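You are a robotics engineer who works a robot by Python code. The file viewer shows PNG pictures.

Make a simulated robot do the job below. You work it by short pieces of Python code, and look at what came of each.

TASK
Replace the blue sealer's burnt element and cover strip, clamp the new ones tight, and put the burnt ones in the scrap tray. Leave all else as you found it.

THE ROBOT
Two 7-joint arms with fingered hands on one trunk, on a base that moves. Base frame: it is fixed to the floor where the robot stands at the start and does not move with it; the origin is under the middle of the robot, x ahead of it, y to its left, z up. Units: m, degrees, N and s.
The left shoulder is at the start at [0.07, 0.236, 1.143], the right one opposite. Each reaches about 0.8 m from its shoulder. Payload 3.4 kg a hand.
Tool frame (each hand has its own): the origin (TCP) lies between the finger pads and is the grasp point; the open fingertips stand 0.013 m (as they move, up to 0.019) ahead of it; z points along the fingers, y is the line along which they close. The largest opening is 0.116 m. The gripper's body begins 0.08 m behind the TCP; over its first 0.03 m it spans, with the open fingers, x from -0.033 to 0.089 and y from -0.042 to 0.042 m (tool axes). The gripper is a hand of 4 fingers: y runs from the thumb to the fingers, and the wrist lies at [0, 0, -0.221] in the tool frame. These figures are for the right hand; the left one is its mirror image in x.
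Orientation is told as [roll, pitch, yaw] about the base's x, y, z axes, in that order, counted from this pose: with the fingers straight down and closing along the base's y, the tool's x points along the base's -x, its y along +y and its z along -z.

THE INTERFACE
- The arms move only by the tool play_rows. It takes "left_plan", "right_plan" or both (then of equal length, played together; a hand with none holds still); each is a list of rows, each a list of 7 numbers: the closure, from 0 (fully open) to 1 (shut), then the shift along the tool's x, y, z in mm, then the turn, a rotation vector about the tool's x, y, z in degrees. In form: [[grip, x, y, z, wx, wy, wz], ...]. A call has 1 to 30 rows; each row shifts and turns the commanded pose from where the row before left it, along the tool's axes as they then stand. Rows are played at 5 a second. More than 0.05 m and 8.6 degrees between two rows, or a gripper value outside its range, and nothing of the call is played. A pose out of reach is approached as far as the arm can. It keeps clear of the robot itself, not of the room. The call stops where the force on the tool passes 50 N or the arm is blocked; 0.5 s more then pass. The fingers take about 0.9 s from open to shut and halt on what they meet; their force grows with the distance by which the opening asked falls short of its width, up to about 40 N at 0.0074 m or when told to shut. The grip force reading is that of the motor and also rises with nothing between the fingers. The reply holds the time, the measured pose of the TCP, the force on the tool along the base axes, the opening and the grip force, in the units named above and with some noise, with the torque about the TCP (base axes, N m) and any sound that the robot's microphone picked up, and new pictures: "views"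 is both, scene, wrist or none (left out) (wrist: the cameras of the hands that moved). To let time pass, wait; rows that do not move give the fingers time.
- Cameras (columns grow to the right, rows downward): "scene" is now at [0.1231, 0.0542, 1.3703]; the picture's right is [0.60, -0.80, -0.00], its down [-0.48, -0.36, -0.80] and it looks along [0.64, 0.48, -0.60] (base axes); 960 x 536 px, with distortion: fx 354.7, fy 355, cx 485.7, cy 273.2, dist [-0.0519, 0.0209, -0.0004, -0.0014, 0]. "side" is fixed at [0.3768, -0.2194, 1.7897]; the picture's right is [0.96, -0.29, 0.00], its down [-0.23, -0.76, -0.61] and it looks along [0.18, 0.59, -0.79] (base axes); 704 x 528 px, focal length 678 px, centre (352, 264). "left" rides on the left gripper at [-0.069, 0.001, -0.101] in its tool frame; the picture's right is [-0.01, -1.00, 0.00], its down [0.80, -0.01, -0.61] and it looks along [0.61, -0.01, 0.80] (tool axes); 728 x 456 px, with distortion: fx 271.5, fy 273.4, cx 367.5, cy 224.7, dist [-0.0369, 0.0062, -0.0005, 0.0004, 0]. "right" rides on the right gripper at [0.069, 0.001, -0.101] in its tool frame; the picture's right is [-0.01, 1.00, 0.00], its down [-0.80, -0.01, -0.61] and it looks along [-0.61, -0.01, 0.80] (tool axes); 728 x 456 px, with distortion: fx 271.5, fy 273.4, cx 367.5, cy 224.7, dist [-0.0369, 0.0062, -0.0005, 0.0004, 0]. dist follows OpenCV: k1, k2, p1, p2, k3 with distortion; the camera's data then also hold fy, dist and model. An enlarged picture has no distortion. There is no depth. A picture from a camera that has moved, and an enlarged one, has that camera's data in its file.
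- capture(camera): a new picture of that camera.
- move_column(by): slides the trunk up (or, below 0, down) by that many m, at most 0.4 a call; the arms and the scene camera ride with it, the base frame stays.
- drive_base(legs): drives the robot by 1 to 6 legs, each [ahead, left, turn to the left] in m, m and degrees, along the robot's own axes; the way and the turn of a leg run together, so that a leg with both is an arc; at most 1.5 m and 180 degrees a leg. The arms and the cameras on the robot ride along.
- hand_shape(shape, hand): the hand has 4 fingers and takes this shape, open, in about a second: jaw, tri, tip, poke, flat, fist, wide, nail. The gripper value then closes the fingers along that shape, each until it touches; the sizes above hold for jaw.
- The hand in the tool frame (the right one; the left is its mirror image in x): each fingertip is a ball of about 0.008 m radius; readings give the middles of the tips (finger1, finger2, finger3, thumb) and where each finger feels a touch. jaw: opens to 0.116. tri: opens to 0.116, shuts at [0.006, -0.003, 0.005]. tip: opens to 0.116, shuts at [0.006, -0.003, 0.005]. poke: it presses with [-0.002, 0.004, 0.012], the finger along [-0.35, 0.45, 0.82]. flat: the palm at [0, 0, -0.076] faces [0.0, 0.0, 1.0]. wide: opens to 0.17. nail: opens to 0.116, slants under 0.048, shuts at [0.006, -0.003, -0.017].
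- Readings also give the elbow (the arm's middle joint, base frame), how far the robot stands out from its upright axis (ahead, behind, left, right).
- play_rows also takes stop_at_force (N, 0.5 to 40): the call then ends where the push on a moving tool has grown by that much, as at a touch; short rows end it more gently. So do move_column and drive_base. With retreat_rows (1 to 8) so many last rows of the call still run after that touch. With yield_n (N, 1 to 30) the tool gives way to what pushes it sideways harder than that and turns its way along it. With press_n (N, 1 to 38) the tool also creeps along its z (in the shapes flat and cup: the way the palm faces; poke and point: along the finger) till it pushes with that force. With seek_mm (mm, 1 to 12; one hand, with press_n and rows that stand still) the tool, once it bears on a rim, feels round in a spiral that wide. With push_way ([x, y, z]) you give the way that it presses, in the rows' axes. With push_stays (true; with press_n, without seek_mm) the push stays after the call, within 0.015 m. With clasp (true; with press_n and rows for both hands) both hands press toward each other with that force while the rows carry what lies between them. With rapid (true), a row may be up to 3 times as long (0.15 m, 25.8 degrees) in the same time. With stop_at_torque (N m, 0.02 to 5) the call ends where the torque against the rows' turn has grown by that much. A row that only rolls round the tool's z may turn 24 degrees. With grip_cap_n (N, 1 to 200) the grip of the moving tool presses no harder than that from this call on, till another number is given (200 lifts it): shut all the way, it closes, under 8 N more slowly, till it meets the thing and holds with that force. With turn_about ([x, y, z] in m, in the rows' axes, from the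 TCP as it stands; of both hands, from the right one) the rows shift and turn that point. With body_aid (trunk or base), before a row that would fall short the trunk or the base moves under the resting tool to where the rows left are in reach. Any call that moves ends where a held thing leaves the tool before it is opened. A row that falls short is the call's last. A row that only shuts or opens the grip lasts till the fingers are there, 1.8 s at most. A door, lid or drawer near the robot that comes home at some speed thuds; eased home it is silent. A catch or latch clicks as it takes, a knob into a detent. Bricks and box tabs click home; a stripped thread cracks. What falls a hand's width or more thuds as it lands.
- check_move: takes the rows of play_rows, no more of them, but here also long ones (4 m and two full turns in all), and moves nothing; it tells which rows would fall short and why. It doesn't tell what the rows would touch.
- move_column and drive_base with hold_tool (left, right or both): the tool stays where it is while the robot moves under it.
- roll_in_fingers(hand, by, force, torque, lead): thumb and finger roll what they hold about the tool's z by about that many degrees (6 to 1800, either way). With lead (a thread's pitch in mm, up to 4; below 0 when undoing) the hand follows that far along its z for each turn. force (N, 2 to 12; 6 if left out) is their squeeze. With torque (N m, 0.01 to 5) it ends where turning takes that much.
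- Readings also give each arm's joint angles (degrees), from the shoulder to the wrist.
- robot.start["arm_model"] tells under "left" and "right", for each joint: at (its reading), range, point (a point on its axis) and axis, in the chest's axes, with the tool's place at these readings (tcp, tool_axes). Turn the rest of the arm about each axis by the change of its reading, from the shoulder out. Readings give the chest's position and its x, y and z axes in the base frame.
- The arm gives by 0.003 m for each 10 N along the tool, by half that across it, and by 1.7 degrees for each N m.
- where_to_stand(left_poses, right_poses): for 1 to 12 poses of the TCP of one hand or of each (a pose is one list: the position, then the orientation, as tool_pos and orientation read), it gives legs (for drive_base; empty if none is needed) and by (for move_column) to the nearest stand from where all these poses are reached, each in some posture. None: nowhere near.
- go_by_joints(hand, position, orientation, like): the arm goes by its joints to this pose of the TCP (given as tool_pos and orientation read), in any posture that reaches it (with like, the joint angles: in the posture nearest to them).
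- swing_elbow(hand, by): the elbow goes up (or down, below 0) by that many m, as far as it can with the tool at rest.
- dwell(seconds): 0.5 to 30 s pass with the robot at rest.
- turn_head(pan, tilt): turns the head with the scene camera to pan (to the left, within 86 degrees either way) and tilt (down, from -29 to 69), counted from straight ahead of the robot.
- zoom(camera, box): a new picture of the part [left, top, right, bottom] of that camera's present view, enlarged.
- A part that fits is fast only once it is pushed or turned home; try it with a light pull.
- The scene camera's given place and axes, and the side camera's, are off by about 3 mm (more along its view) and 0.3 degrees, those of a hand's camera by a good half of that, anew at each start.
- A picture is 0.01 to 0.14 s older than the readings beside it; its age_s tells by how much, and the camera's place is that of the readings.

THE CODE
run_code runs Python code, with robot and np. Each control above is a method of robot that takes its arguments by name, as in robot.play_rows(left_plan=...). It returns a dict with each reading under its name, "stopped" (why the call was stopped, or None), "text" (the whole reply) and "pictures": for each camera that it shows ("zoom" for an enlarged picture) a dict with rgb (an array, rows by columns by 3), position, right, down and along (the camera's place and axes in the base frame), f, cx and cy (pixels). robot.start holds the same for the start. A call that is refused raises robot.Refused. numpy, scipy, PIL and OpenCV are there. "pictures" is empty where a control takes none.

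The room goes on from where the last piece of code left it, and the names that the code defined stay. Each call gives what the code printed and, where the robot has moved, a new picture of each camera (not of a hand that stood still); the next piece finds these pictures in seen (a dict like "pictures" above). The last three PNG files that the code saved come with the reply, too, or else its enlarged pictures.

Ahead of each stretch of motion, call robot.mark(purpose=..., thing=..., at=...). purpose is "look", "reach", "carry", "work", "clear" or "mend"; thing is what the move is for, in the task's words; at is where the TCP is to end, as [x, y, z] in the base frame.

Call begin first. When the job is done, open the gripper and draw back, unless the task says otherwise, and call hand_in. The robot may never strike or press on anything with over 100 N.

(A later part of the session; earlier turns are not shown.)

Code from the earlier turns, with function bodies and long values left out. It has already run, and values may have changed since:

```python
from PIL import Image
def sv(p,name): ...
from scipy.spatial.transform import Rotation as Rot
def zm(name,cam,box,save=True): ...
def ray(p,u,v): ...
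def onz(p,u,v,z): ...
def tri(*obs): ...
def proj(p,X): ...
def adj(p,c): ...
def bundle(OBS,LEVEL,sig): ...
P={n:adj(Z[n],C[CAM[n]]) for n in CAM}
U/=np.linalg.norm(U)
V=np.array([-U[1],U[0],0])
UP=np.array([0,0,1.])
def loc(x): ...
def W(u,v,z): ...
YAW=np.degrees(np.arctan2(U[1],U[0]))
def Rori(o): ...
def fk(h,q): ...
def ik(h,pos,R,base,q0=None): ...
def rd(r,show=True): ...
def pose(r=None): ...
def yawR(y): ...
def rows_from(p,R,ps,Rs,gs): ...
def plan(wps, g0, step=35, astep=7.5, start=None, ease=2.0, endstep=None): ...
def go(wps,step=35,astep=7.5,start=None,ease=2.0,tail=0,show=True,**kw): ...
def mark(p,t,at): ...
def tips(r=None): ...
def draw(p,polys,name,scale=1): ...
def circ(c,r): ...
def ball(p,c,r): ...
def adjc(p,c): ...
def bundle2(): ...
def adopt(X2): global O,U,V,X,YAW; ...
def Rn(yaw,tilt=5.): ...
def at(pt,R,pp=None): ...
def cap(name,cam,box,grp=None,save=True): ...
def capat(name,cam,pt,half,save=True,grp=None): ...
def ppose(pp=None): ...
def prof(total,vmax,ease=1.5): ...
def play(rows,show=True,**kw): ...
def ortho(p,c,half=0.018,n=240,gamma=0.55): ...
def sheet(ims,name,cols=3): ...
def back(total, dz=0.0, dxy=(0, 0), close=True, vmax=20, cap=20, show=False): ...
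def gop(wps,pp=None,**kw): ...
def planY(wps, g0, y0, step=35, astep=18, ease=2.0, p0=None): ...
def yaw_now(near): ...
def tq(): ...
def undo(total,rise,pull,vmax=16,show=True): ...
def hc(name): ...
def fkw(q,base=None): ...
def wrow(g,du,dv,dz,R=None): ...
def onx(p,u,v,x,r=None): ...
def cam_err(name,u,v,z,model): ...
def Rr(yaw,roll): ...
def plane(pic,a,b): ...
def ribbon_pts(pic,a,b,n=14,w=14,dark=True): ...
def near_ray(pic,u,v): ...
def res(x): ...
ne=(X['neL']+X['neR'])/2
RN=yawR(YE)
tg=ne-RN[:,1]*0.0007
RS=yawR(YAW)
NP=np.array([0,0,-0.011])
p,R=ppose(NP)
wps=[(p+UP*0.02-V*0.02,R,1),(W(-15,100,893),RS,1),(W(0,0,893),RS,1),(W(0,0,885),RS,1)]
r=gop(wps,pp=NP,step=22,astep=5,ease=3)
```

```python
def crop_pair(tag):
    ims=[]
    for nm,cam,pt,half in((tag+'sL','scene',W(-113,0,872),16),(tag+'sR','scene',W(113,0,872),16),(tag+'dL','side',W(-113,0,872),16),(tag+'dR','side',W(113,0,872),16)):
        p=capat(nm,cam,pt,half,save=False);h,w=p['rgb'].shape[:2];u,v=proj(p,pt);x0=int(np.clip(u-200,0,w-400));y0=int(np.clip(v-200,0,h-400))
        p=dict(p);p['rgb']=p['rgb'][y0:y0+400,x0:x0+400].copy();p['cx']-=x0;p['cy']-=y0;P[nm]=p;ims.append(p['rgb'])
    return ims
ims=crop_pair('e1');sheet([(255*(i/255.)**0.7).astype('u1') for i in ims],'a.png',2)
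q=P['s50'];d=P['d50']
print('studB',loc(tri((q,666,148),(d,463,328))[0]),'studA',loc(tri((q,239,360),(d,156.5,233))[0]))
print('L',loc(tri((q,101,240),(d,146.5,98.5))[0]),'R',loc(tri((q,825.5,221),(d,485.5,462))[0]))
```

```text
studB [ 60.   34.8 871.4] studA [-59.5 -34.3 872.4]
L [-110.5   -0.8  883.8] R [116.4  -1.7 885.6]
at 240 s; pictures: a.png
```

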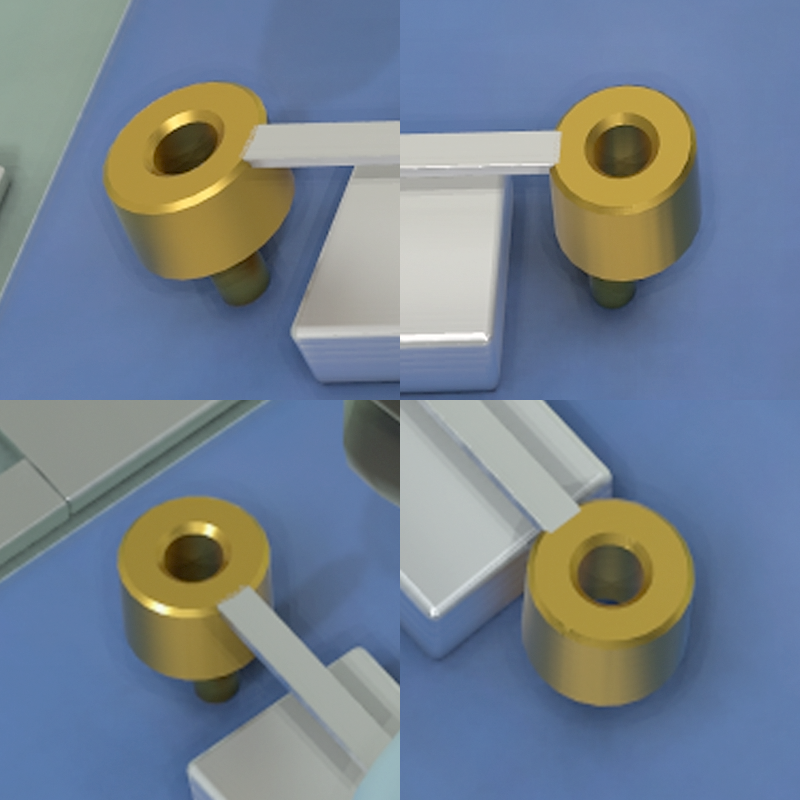

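```python
eL,e1=tri((P['e1sL'],186,144),(P['e1dL'],194,155));eR,e2=tri((P['e1sR'],223,145),(P['e1dR'],211,171));fL,e3=tri((P['e1sL'],243,285),(P['e1dL'],217,283))
print('eyeL',loc(eL),e1,'eyeR',loc(eR),e2,'footL',loc(fL),e3,'footR',loc(onz(P['e1sR'],212,288,fL[2])),np.linalg.norm(eL-eR))
ims=[]
for nm,c,s in(('e1sL',eL,-1),('e1sR',eR,1),('e1dL',eL,-1),('e1dR',eR,1)):
    draw(P[nm],[(circ(c-UP*0.0005,.0074),'red'),(circ(c-UP*0.0118,.0074),'red'),(circ(W(s*112.9+0.3,0,855.6),.002),'cyan')],'t.png');ims.append(np.array(Image.open('t.png')))
sheet(ims,'a.png',2)
```

```text
eyeL [-110.6   -0.8  883.8] [np.float64(0.1), np.float64(0.1)] eyeR [116.   -1.3 884.5] [np.float64(0.2), np.float64(0.2)] footL [-114.     0.5  855.1] [np.float64(0.1), np.float64(0.1)] footR [113.1   0.2 855.1] 0.22666356533866214
at 240 s; pictures: t.png, a.png
```

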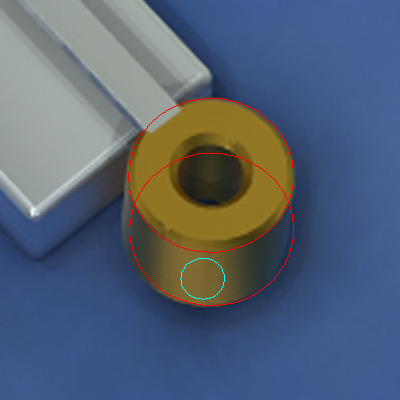

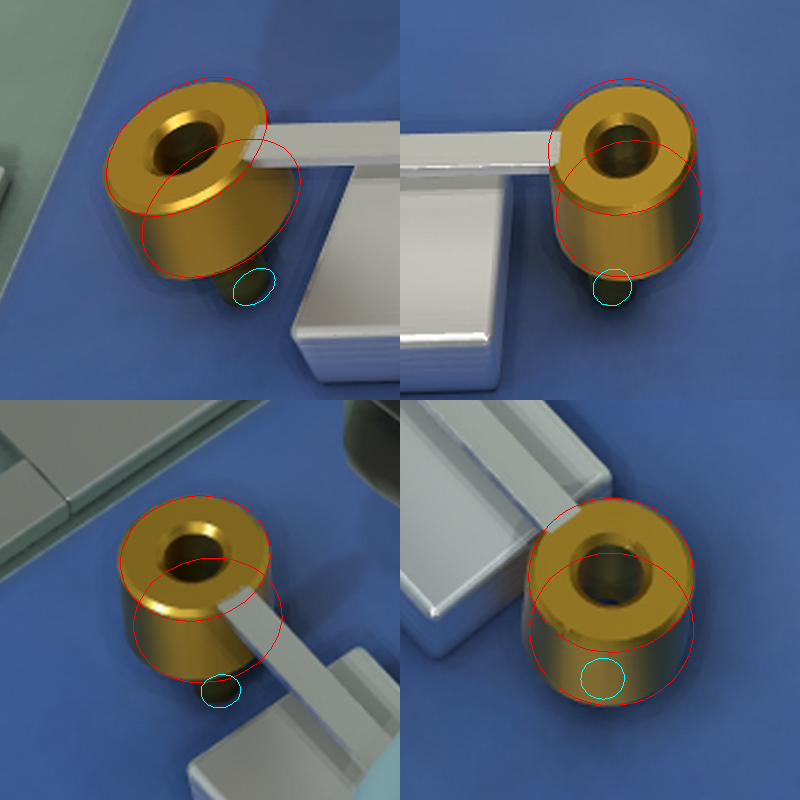

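```python
r=play([wrow(1,-1.6,0.9,-1.8),wrow(1,-1.5,0.9,-1.8)])
ims=crop_pair('e2');out=[]
for nm,s in(('e2sL',-1),('e2sR',1),('e2dL',-1),('e2dR',1)):
    c=W(s*113.4-0.45,0.35,880.5)
    draw(P[nm],[(circ(c-UP*0.0005,.0074),'red'),(circ(c-UP*0.0118,.0074),'red'),([c],'red'),(circ(W(s*113.5-0.45,0.35,855.1),.002),'cyan')],'t.png');out.append(np.array(Image.open('t.png')))
import os;os.remove('t.png')
sheet(out,'a.png',2);cap('l50','left',[322,310,422,385]);
```

```text
clock: 240.8 | left_tool_pos: [0.4486, 0.295, 0.87] | left_orientation: [0.0, 0.2, -65.3] | left_contact_force: [-0.2, 0.6, 0.0] | left_ft_torque: [0.01, 0.0, -0.04] | left_finger_gap: 0.0 | left_grasp_force: 14.0 | left_fingertips: [[-0.0189, 0.0039, -0.0196], [0.0183, 0.004, -0.0191], [0.019, -0.0062, -0.0172], [-0.02, -0.0035, -0.02]] | left_touch: [-, [0.0188, 0.0004, -0.0105], [0.0169, -0.0029, -0.0096], -] | left_joint angles: [63.4, 112.7, -84.7, 142.2, 80.4, -70.4, 70.3] | left joints allow a turn about the tool's z of: [240.0, -100.0]
at 241 s; pictures: scene, left, side, a.png, l50.png
```

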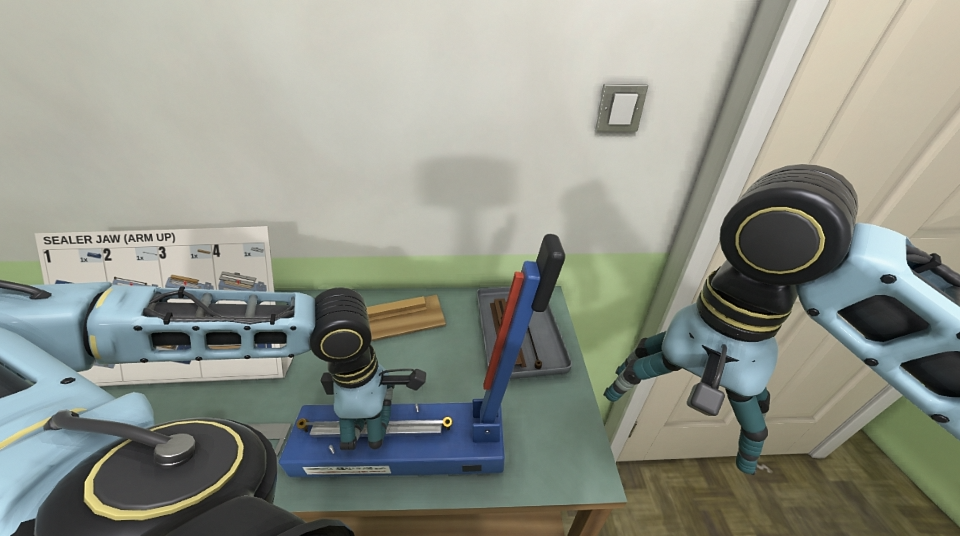

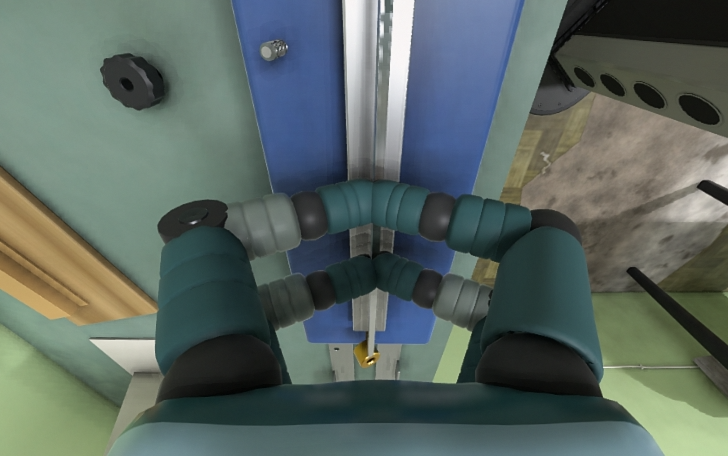

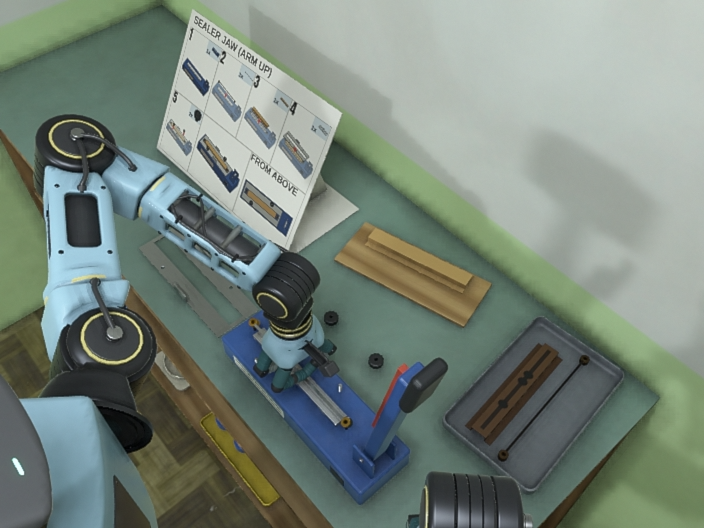

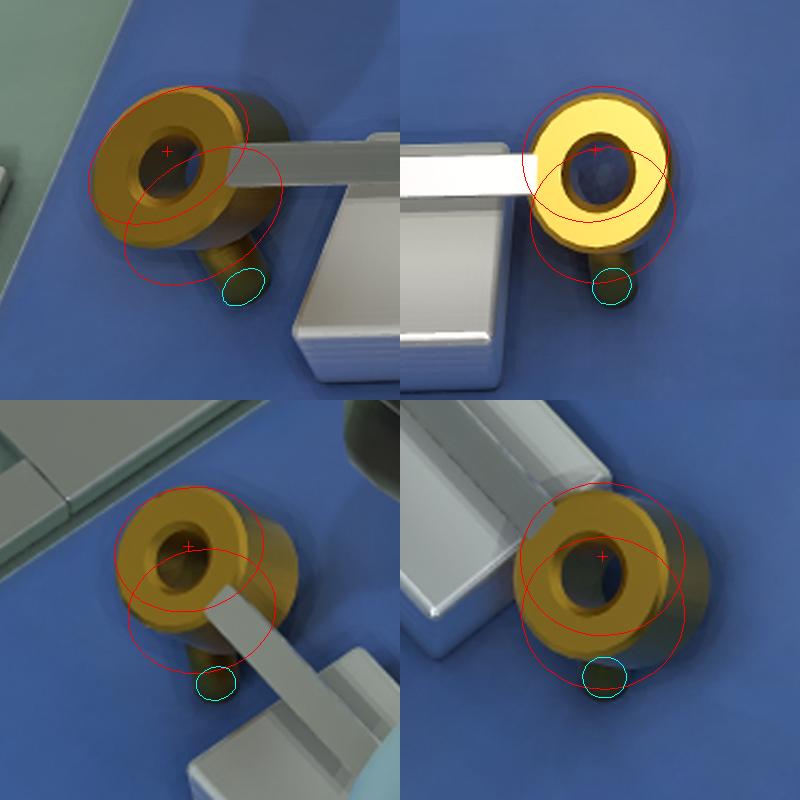

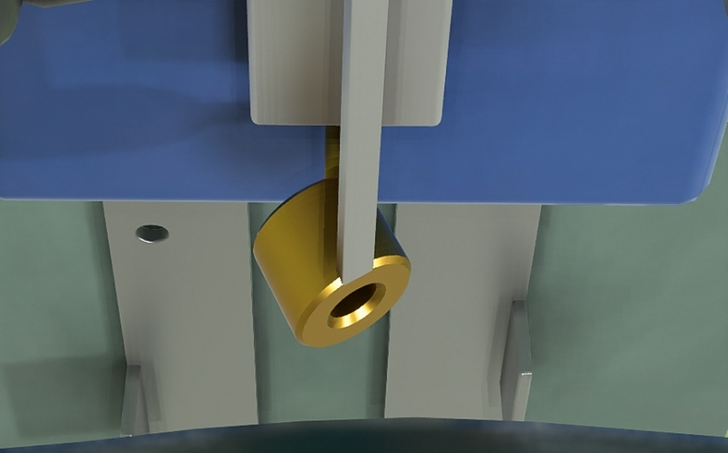

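```python
eL,e1=tri((P['e2sL'],165,166),(P['e2dL'],183,158));eR,e2=tri((P['e2sR'],198,172),(P['e2dR'],192,173))
print(loc(eL),e1,loc(eR),e2)
ims=crop_pair('e3');out=[]
def ring(c,ax,r):
    a=np.cross(ax,U);a/=np.linalg.norm(a);b=np.cross(ax,a);return [c+r*(a*np.cos(t)+b*np.sin(t)) for t in np.linspace(0,2*np.pi,49)]
ro=np.radians(31);ax=UP*np.cos(ro)-V*np.sin(ro)
for nm,c in(('e3sL',eL),('e3sR',eR),('e3dL',eL),('e3dR',eR)):
    draw(P[nm],[(ring(c-ax*0.0005,ax,.0074),'red'),(ring(c-ax*0.0113,ax,.0074),'red'),(ring(c-ax*0.0118,ax,.003),'lime'),(circ(W(np.sign(loc(c)[0])*113.5-0.45,0.35,867),.0015),'cyan')],'t.png');out.append(np.array(Image.open('t.png')))
os.remove('t.png');sheet(out,'a.png',2)
print(loc(eL-ax*0.0118),loc(eR-ax*0.0118))
p=cap('l51','left',[322,310,422,385],save=False);draw(p,[(ring(eL-ax*0.0005,ax,.0074),'red'),(ring(eL-ax*0.0113,ax,.0074),'red'),([W(-114,0.5,855),W(-114,0.5,867)],'cyan')],'b.png')
```

```text
[-114.2   -0.3  878.9] [np.float64(0.1), np.float64(0.1)] [113.1  -1.  879.1] [np.float64(0.1), np.float64(0.1)]
[-114.2    5.8  868.8] [113.1   5.1 869. ]
at 241 s; pictures: a.png, b.png
```

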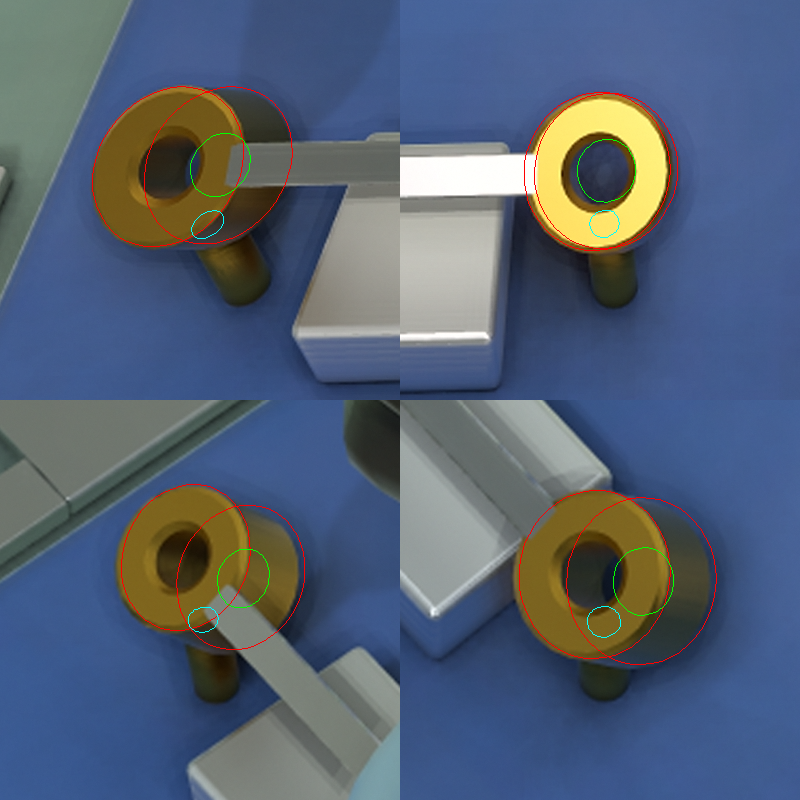

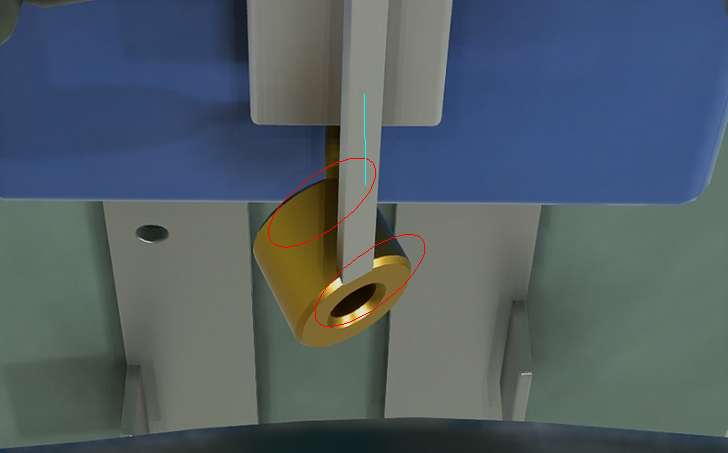

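```python
r=play([wrow(1,0,-2.2,0.6),wrow(1,0,-2.2,0),wrow(1,0,0,-2.2),wrow(1,0,0.6,-2.4)])
ims=crop_pair('e4');sheet([(255*(i/255.)**0.7).astype('u1') for i in ims],'a.png',2);cap('l51','left',[322,310,422,385]);
```

```text
clock: 242.0 | left_tool_pos: [0.4431, 0.2937, 0.865] | left_orientation: [0.0, 0.3, -65.3] | left_contact_force: [0.1, -0.2, -0.2] | left_ft_torque: [0.0, 0.03, 0.02] | left_finger_gap: 0.0 | left_grasp_force: 13.8 | left_fingertips: [[-0.0189, 0.0039, -0.0196], [0.0195, 0.0032, -0.0199], [0.0185, -0.0048, -0.0178], [-0.0185, -0.0029, -0.0184]] | left_joint angles: [62.7, 113.0, -85.4, 142.9, 79.3, -69.4, 71.0] | left joints allow a turn about the tool's z of: [240.0, -100.0]
at 242 s; pictures: scene, left, side, a.png, l51.png
```

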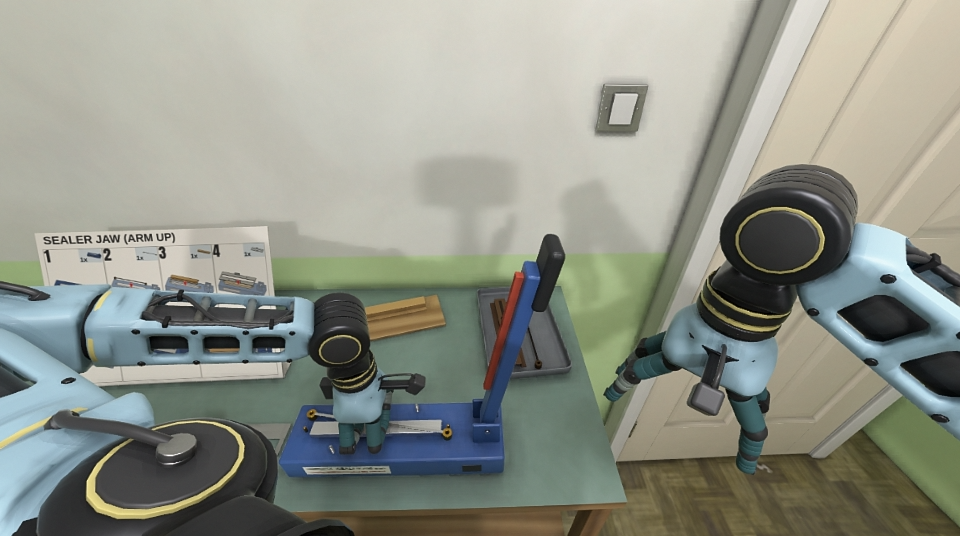

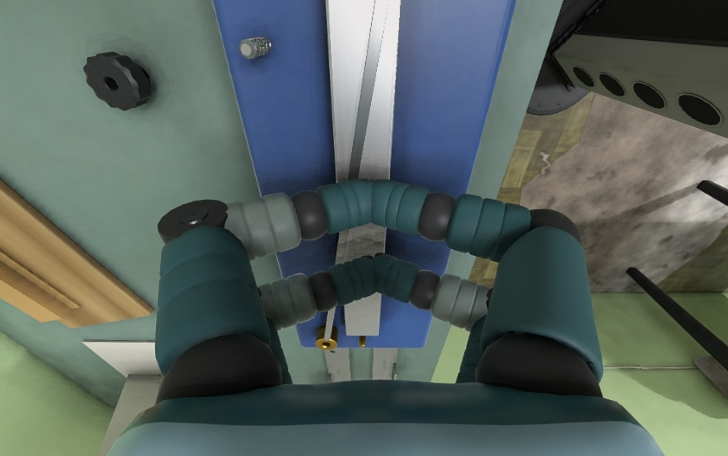

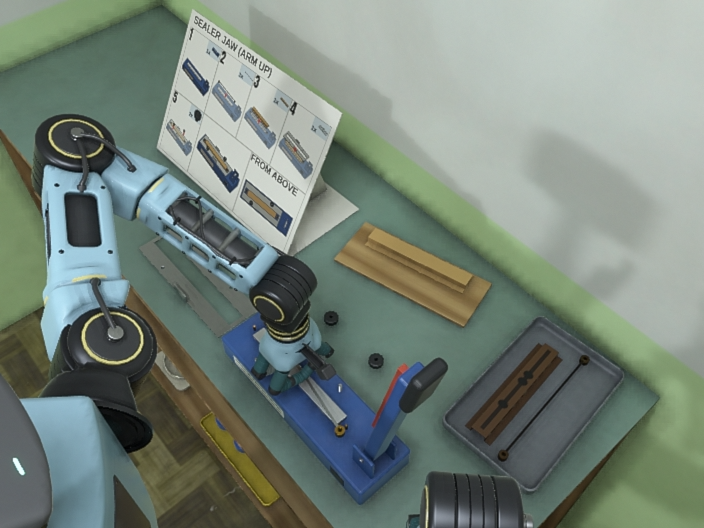

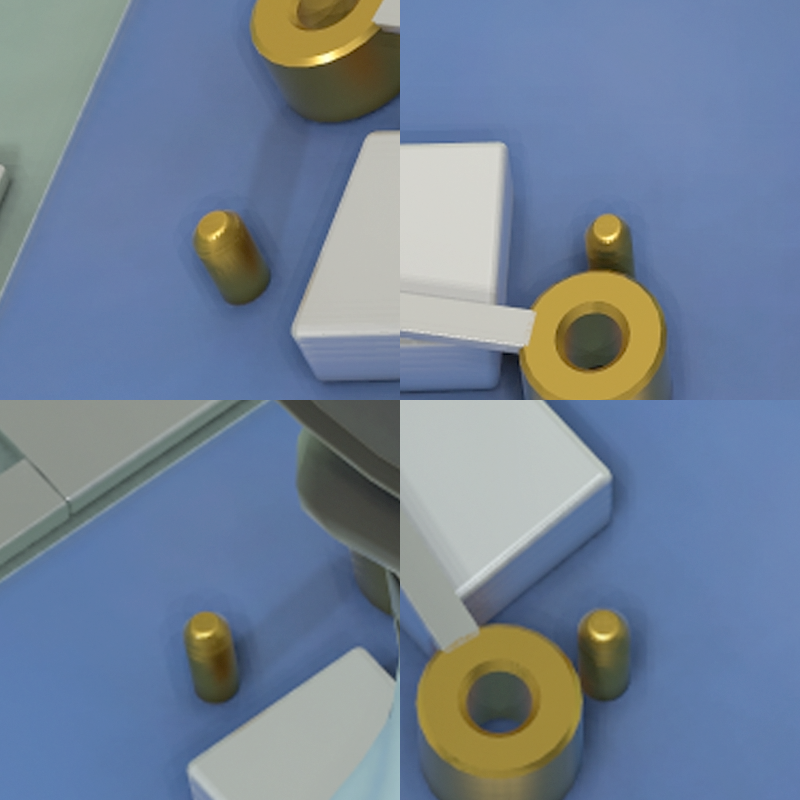

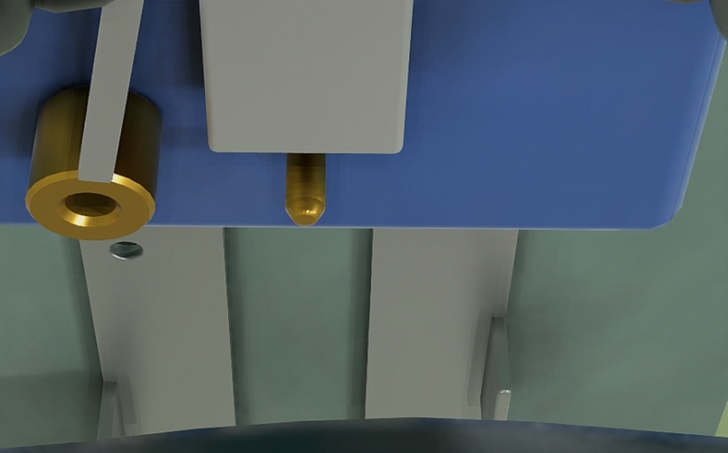

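```python
pL,e=tri((P['e4sL'],214,224),(P['e4dL'],206,223));print('post L',loc(pL),e)
pR,e=tri((P['e4sR'],206,227),(P['e4dR'],203,222));print('post R',loc(pR),e)
eR,e=tri((P['e4sR'],193,336),(P['e4dR'],99,297));print('eye R',loc(eR),e)
q=cap('s52','scene',[295,400,335,430]);d=cap('d52','side',[225,295,395,440]);cap('s53','scene',[285,375,475,481]);
```

```text
post L [-113.4    0.4  866.9] [np.float64(0.0), np.float64(0.0)]
post R [113.1   0.2 866.9] [np.float64(0.2), np.float64(0.2)]
eye R [112.5 -11.8 867.4] [np.float64(0.2), np.float64(0.2)]
at 242 s; pictures: s52.png, d52.png, s53.png
```

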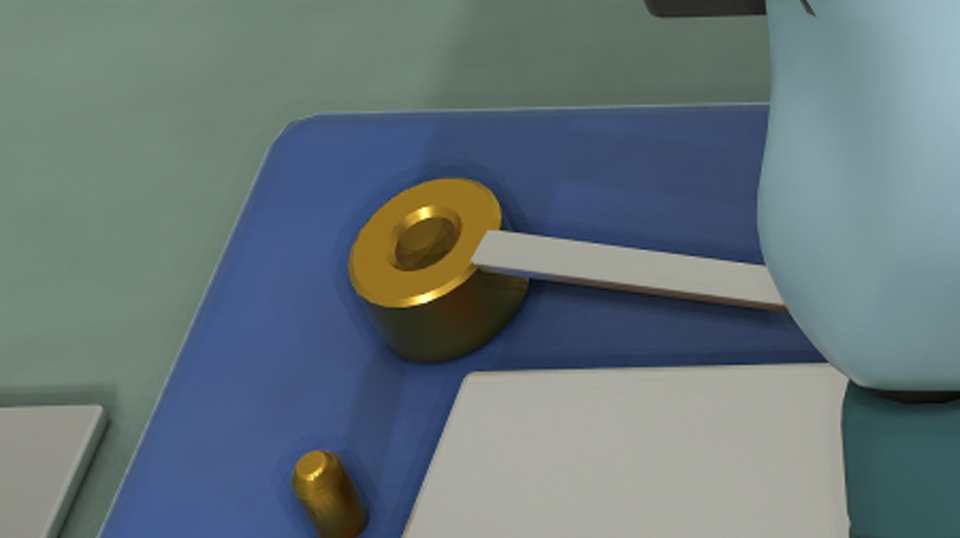

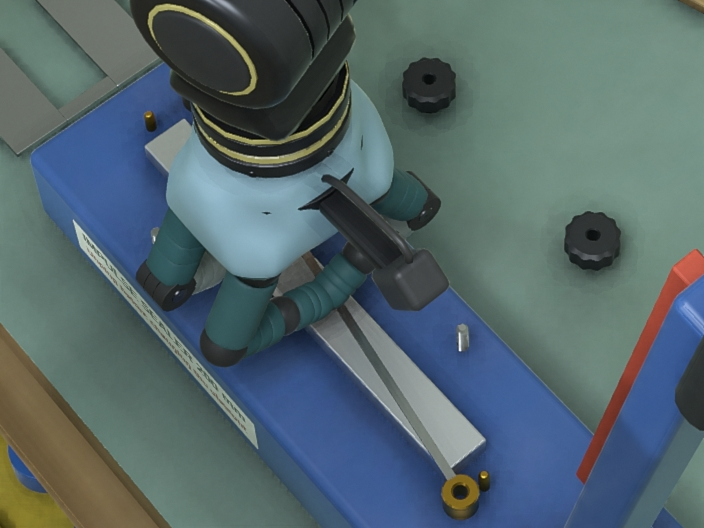

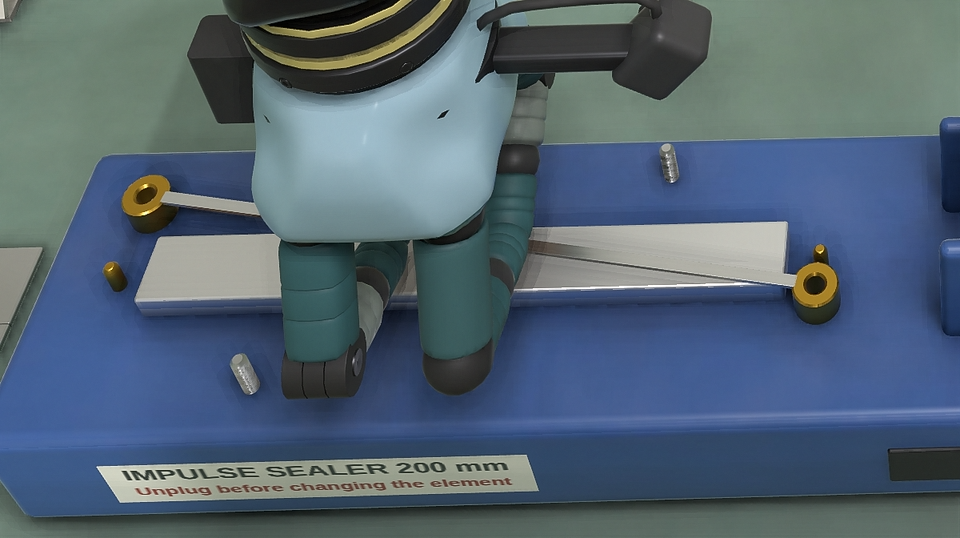

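```python
off=onz(P['s52'],316,464,pL[2])-pL;eL=onz(P['s52'],425,238,eR[2])-off;print(np.round(off*1000,1),loc(eL),np.linalg.norm(eL-eR))
dl=(eR-eL)/np.linalg.norm(eR-eL);YD=np.degrees(np.arctan2(dl[1],dl[0]));SH=0.005;pg=(eL+eR)/2+dl*SH;print(YD-YAW,loc(pg))
RD=yawR(YD);tg=np.r_[pg[:2],0.8595]
mark('mend','new element',tg)
r=go([(pose()[0]+UP*0.001,pose()[1],0.93),(tg+UP*0.005,RD,0.93),(tg,RD,0.93)],step=6,astep=4,ease=1.2)
print(loc(pose()[0]));p=cap('l53','left',[282,150,462,380]);
```

```text
[ 0.1 -0.4  0. ] [-111.5   25.3  867.4] 0.22708486394644134
-9.38046455892001 [  5.4   5.9 867.4]
clock: 243.4 | left_tool_pos: [0.4576, 0.2913, 0.8623] | left_orientation: [0.2, -0.2, -75.1] | left_contact_force: [0.3, 0.1, -0.7] | left_ft_torque: [0.04, -0.03, -0.01] | left_finger_gap: 0.0081 | left_grasp_force: 0.0 | left_fingertips: [[-0.0184, 0.0118, -0.0174], [0.0189, 0.0126, -0.0172], [0.0185, -0.0114, -0.0172], [-0.0189, -0.0117, -0.0171]] | left_joint angles: [61.9, 109.7, -84.5, 140.3, 79.2, -69.3, 62.0] | left joints allow a turn about the tool's z of: [230.0, -110.0]
[  6.2   8.4 862.3]
at 243 s; pictures: scene, left, side, l53.png
```

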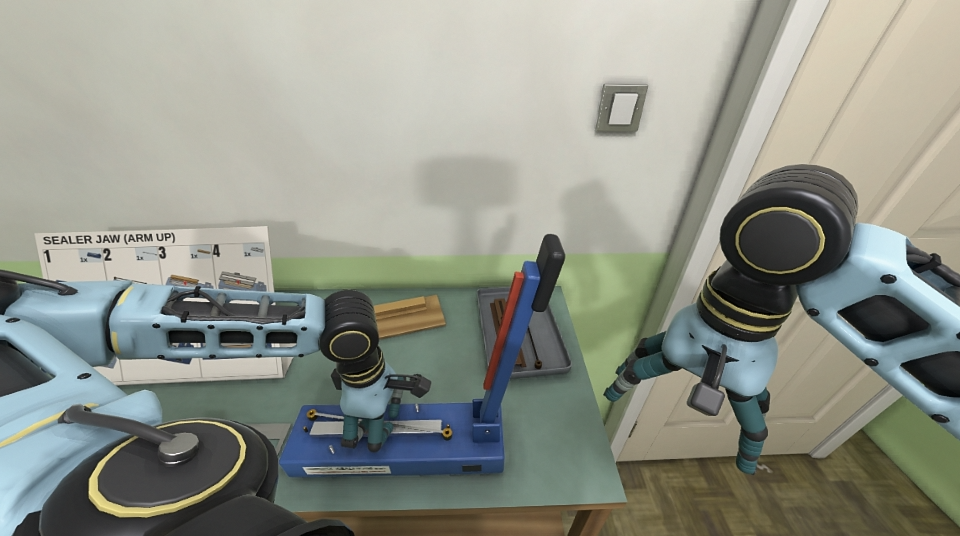

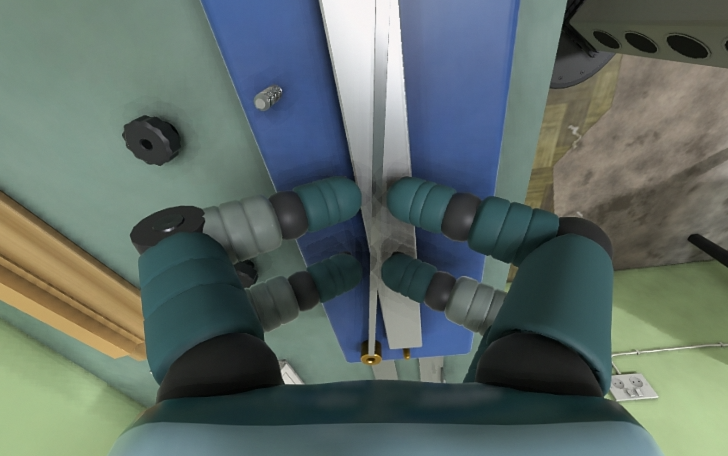

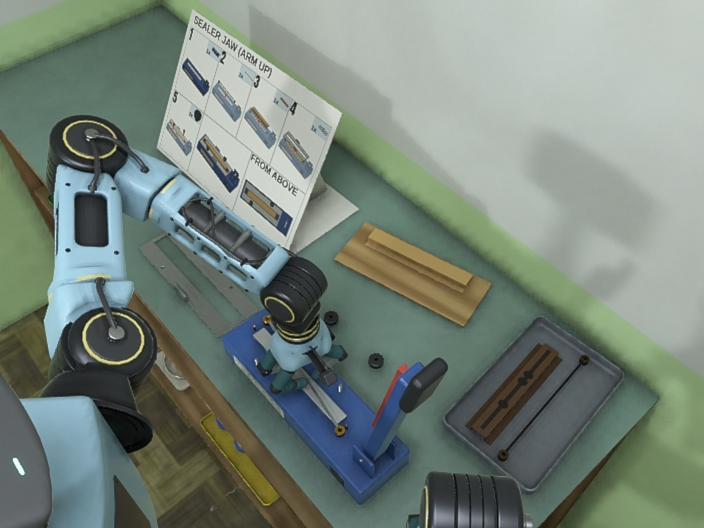

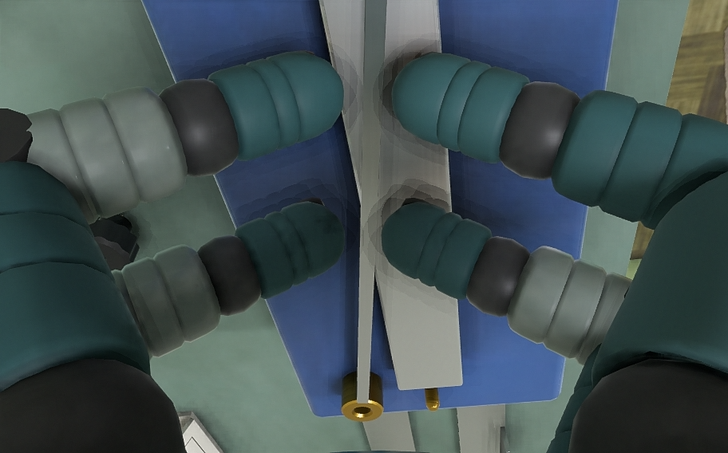

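```python
r=play([[0.97,0,-0.8,2,0,0,0],[0.97,0,0,1.5,0,0,0],[0.97,0,0,0,0,0,0],[0.97,0,0,0,0,0,0],[0.97,0,0,0,0,0,0]],press_n=1.5)
print(loc(pose()[0]));p=cap('l53','left',[282,150,462,380]);
```

```text
clock: 244.6 | left_tool_pos: [0.4562, 0.2914, 0.8567] | left_orientation: [0.2, -0.2, -75.1] | left_contact_force: [0.1, -0.1, 2.8] | left_mean force: [-0.41, -0.14, 1.62] | left_ft_torque: [-0.05, 0.0, -0.03] | left_finger_gap: 0.004 | left_grasp_force: 0.1 | left_fingertips: [[-0.0195, 0.0084, -0.0179], [0.019, 0.0096, -0.0172], [0.0195, -0.0086, -0.0181], [-0.0188, -0.0094, -0.0181]] | left_touch: [[-0.0168, 0.0068, -0.009], -, [0.0204, -0.0055, -0.0089], [-0.0175, -0.0057, -0.0095]] | left_joint angles: [61.4, 109.5, -85.1, 140.1, 78.4, -68.4, 62.2] | left joints allow a turn about the tool's z of: [230.0, -110.0]
[  5.6   7.2 856.7]
at 245 s; pictures: scene, left, side, l53.png
```

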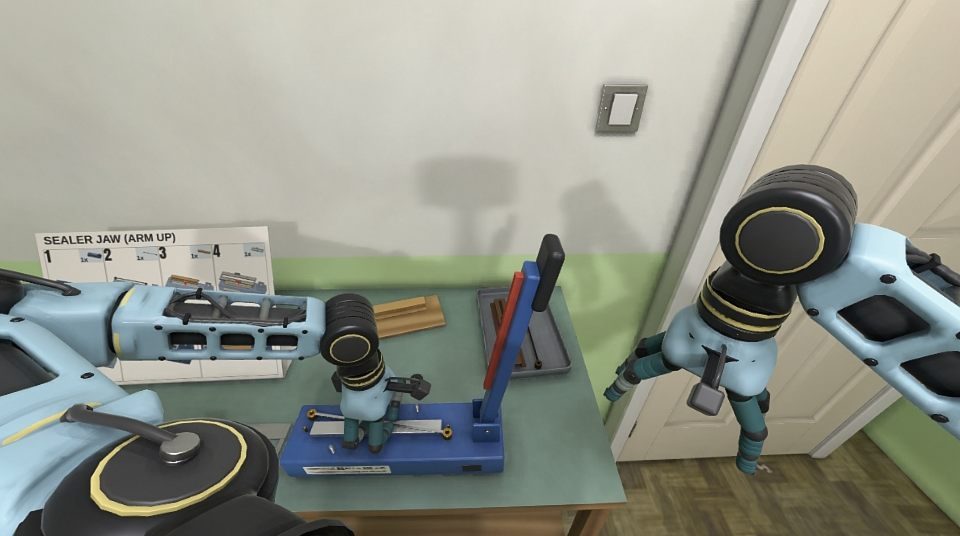

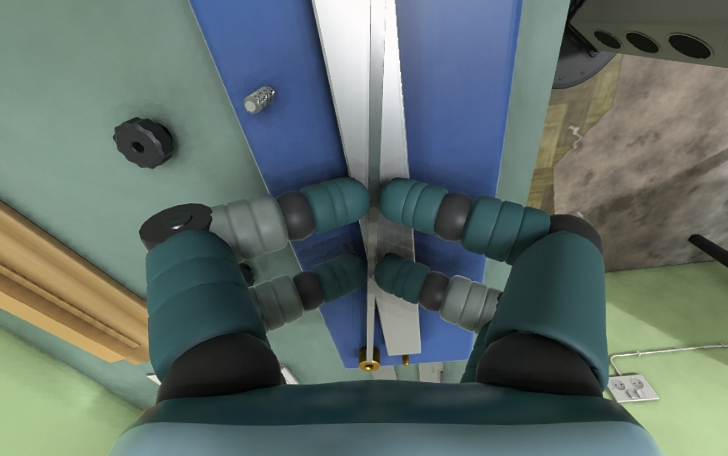

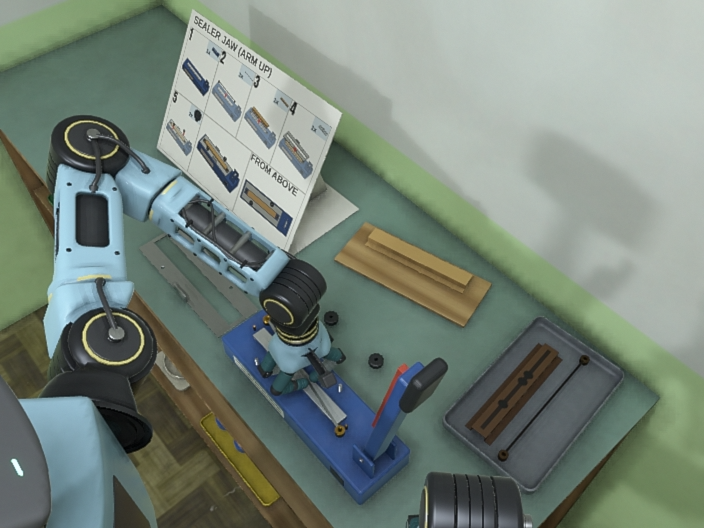

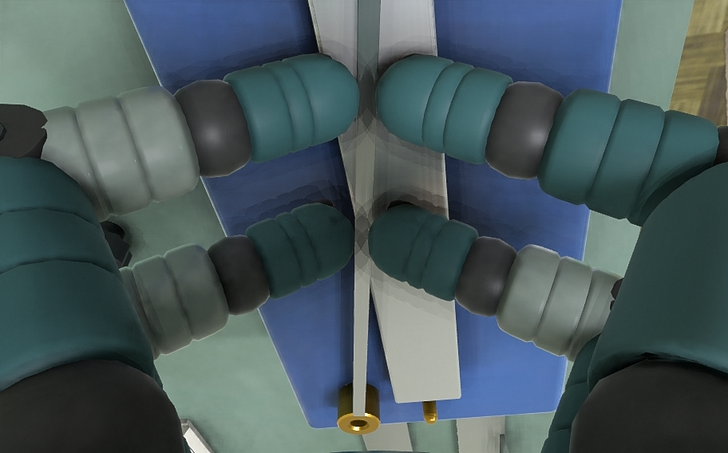

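```python
r=play([[1,0,0,0,0,0,0]]*2,grip_cap_n=14)
p=cap('l54','left',[282,150,462,380]);cap('s54','scene',[295,400,335,430]);capat('d54','side',eR,16);
```

```text
clock: 245.7 | left_tool_pos: [0.4567, 0.2916, 0.8569] | left_orientation: [0.3, -0.1, -75.1] | left_contact_force: [1.2, -0.4, 3.4] | left_mean force: [-0.22, -0.08, 3.88] | left_ft_torque: [0.04, 0.0, -0.01] | left_finger_gap: 0.0 | left_grasp_force: 11.6 | left_fingertips: [[-0.0185, 0.0059, -0.0181], [0.0184, 0.0062, -0.0182], [0.0199, -0.0042, -0.0182], [-0.0198, -0.0052, -0.0182]] | left_touch: [-, [0.0198, 0.0022, -0.0116], [0.0178, -0.0012, -0.0111], -] | left_joint angles: [61.4, 109.4, -85.0, 140.1, 78.3, -68.6, 62.2] | left joints allow a turn about the tool's z of: [230.0, -110.0]
at 246 s; pictures: scene, left, side, l54.png, s54.png, d54.png
```

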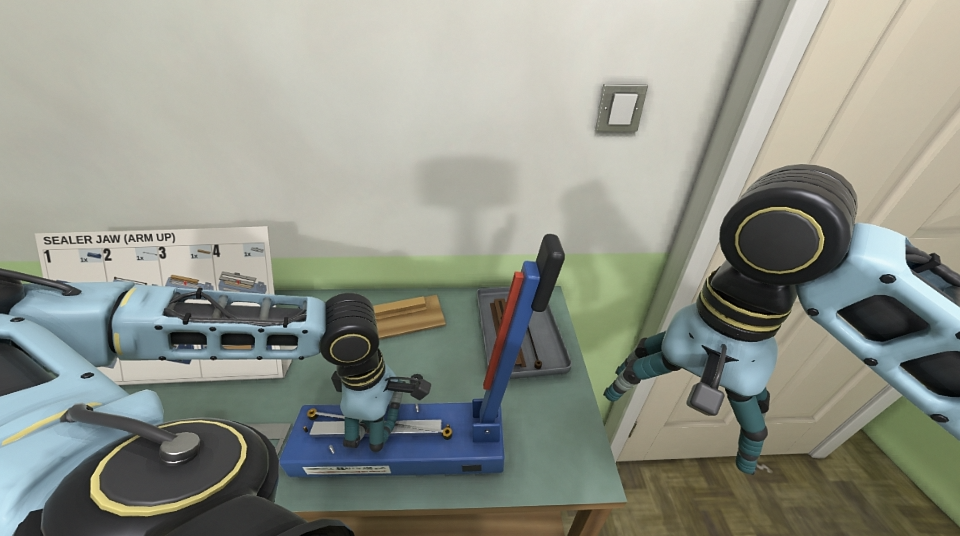

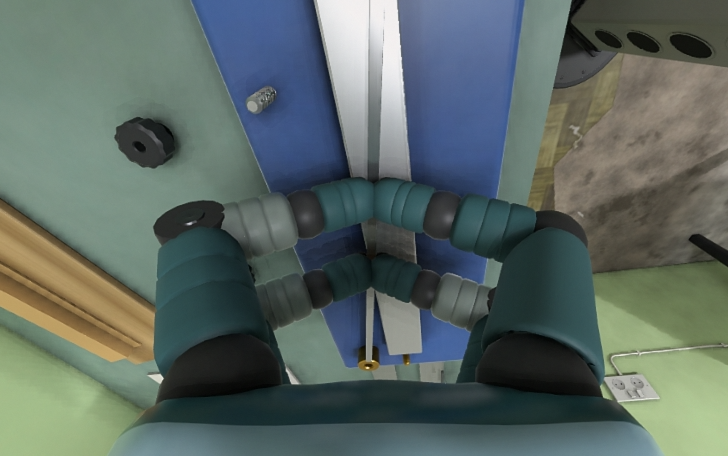

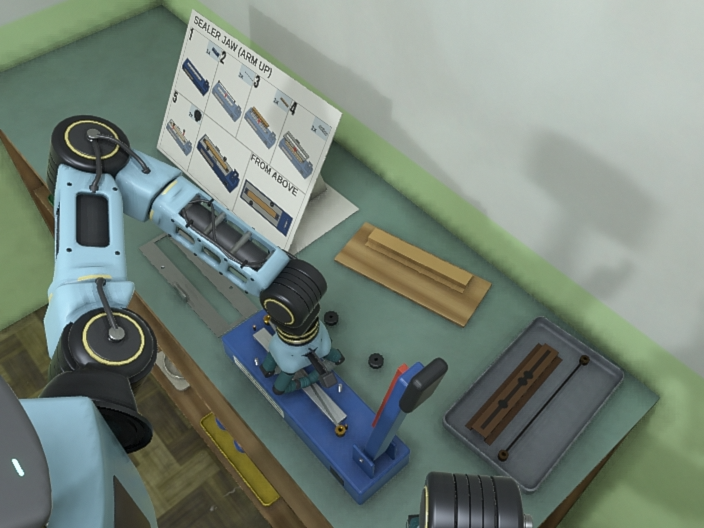

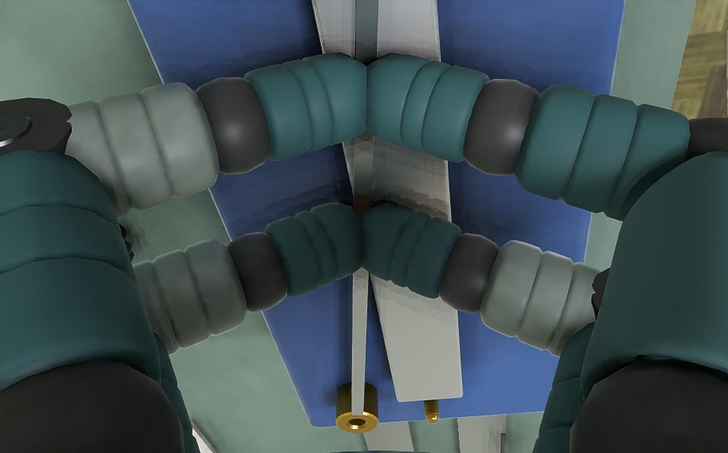

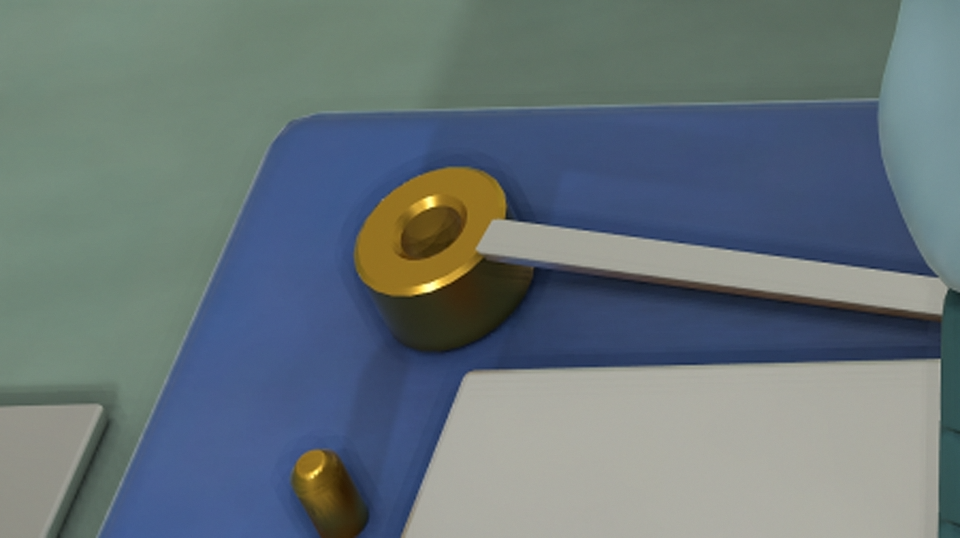

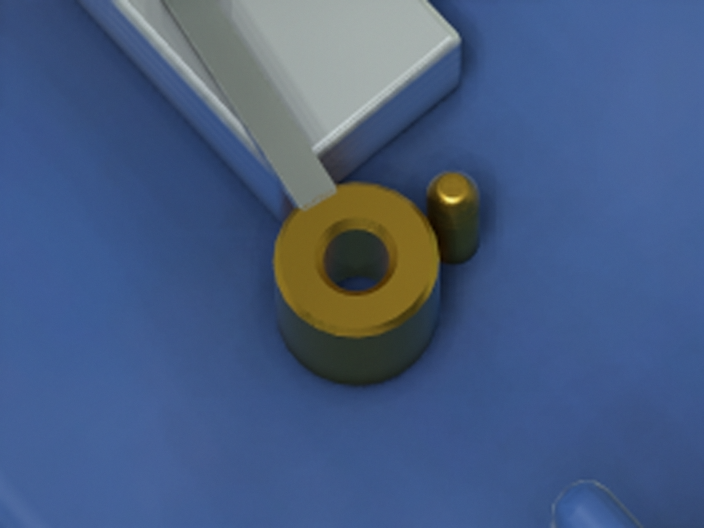

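```python
off=onz(P['s54'],316,464,pL[2])-pL;eL=onz(P['s54'],430,227,0.8674)-off
off=onz(P['d54'],453,186,pR[2])-pR;eR=onz(P['d54'],357,257,0.8674)-off;print(loc(eL),loc(eR),np.linalg.norm(eL-eR))
def align(eL,eR,pL,pR):
    a=np.degrees(np.arctan2(*(pR-pL)[[1,0]])-np.arctan2(*(eR-eL)[[1,0]]));Rz=Rot.from_euler('z',a,degrees=True).as_matrix()
    p,R=pose();p2=Rz@(p-(eL+eR)/2)+(pL+pR)/2;d=p2-p;d[2]=0;return a,d
a,dd=align(eL,eR,pL,pR);print(a,dd@U,dd@V)
p,R=pose();Rz=lambda t:Rot.from_euler('z',t,degrees=True).as_matrix()
ps=[p,p+UP*0.003,p+UP*0.009,p+UP*0.016,p+UP*0.017+dd*0.45,p+UP*0.0165+dd];Rs=[R,R,R,R,Rz(a*0.45)@R,Rz(a)@R]
mark('carry','new element',p+dd)
r=play(rows_from(p,R,ps,Rs,[1]*6),grip_cap_n=18)
ims=crop_pair('e5');sheet([(255*(i/255.)**0.7).astype('u1') for i in ims],'a.png',2);cap('l51','left',[322,310,422,385]);
```

```text
[-111.4   26.5  867.4] [112.8 -11.  867.4] 0.22730970249023044
9.4499996977849 -0.0008960084509950027 -0.006645656982270728
clock: 247.5 | left_tool_pos: [0.4492, 0.2899, 0.8724] | left_orientation: [0.1, -0.2, -65.9] | left_contact_force: [-0.3, 0.3, -0.5] | left_ft_torque: [0.01, 0.02, 0.04] | left_finger_gap: 0.0 | left_grasp_force: 18.0 | left_fingertips: [[-0.0185, 0.0059, -0.0181], [0.0194, 0.0061, -0.0165], [0.0199, -0.0042, -0.0182], [-0.0198, -0.0052, -0.0182]] | left_touch: [-, [0.0206, 0.0022, -0.0099], [0.0182, -0.0011, -0.0115], -] | left_joint angles: [62.3, 111.9, -83.0, 142.5, 80.8, -70.4, 71.1] | left joints allow a turn about the tool's z of: [240.0, -100.0]
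at 248 s; pictures: scene, left, side, a.png, l51.png
```

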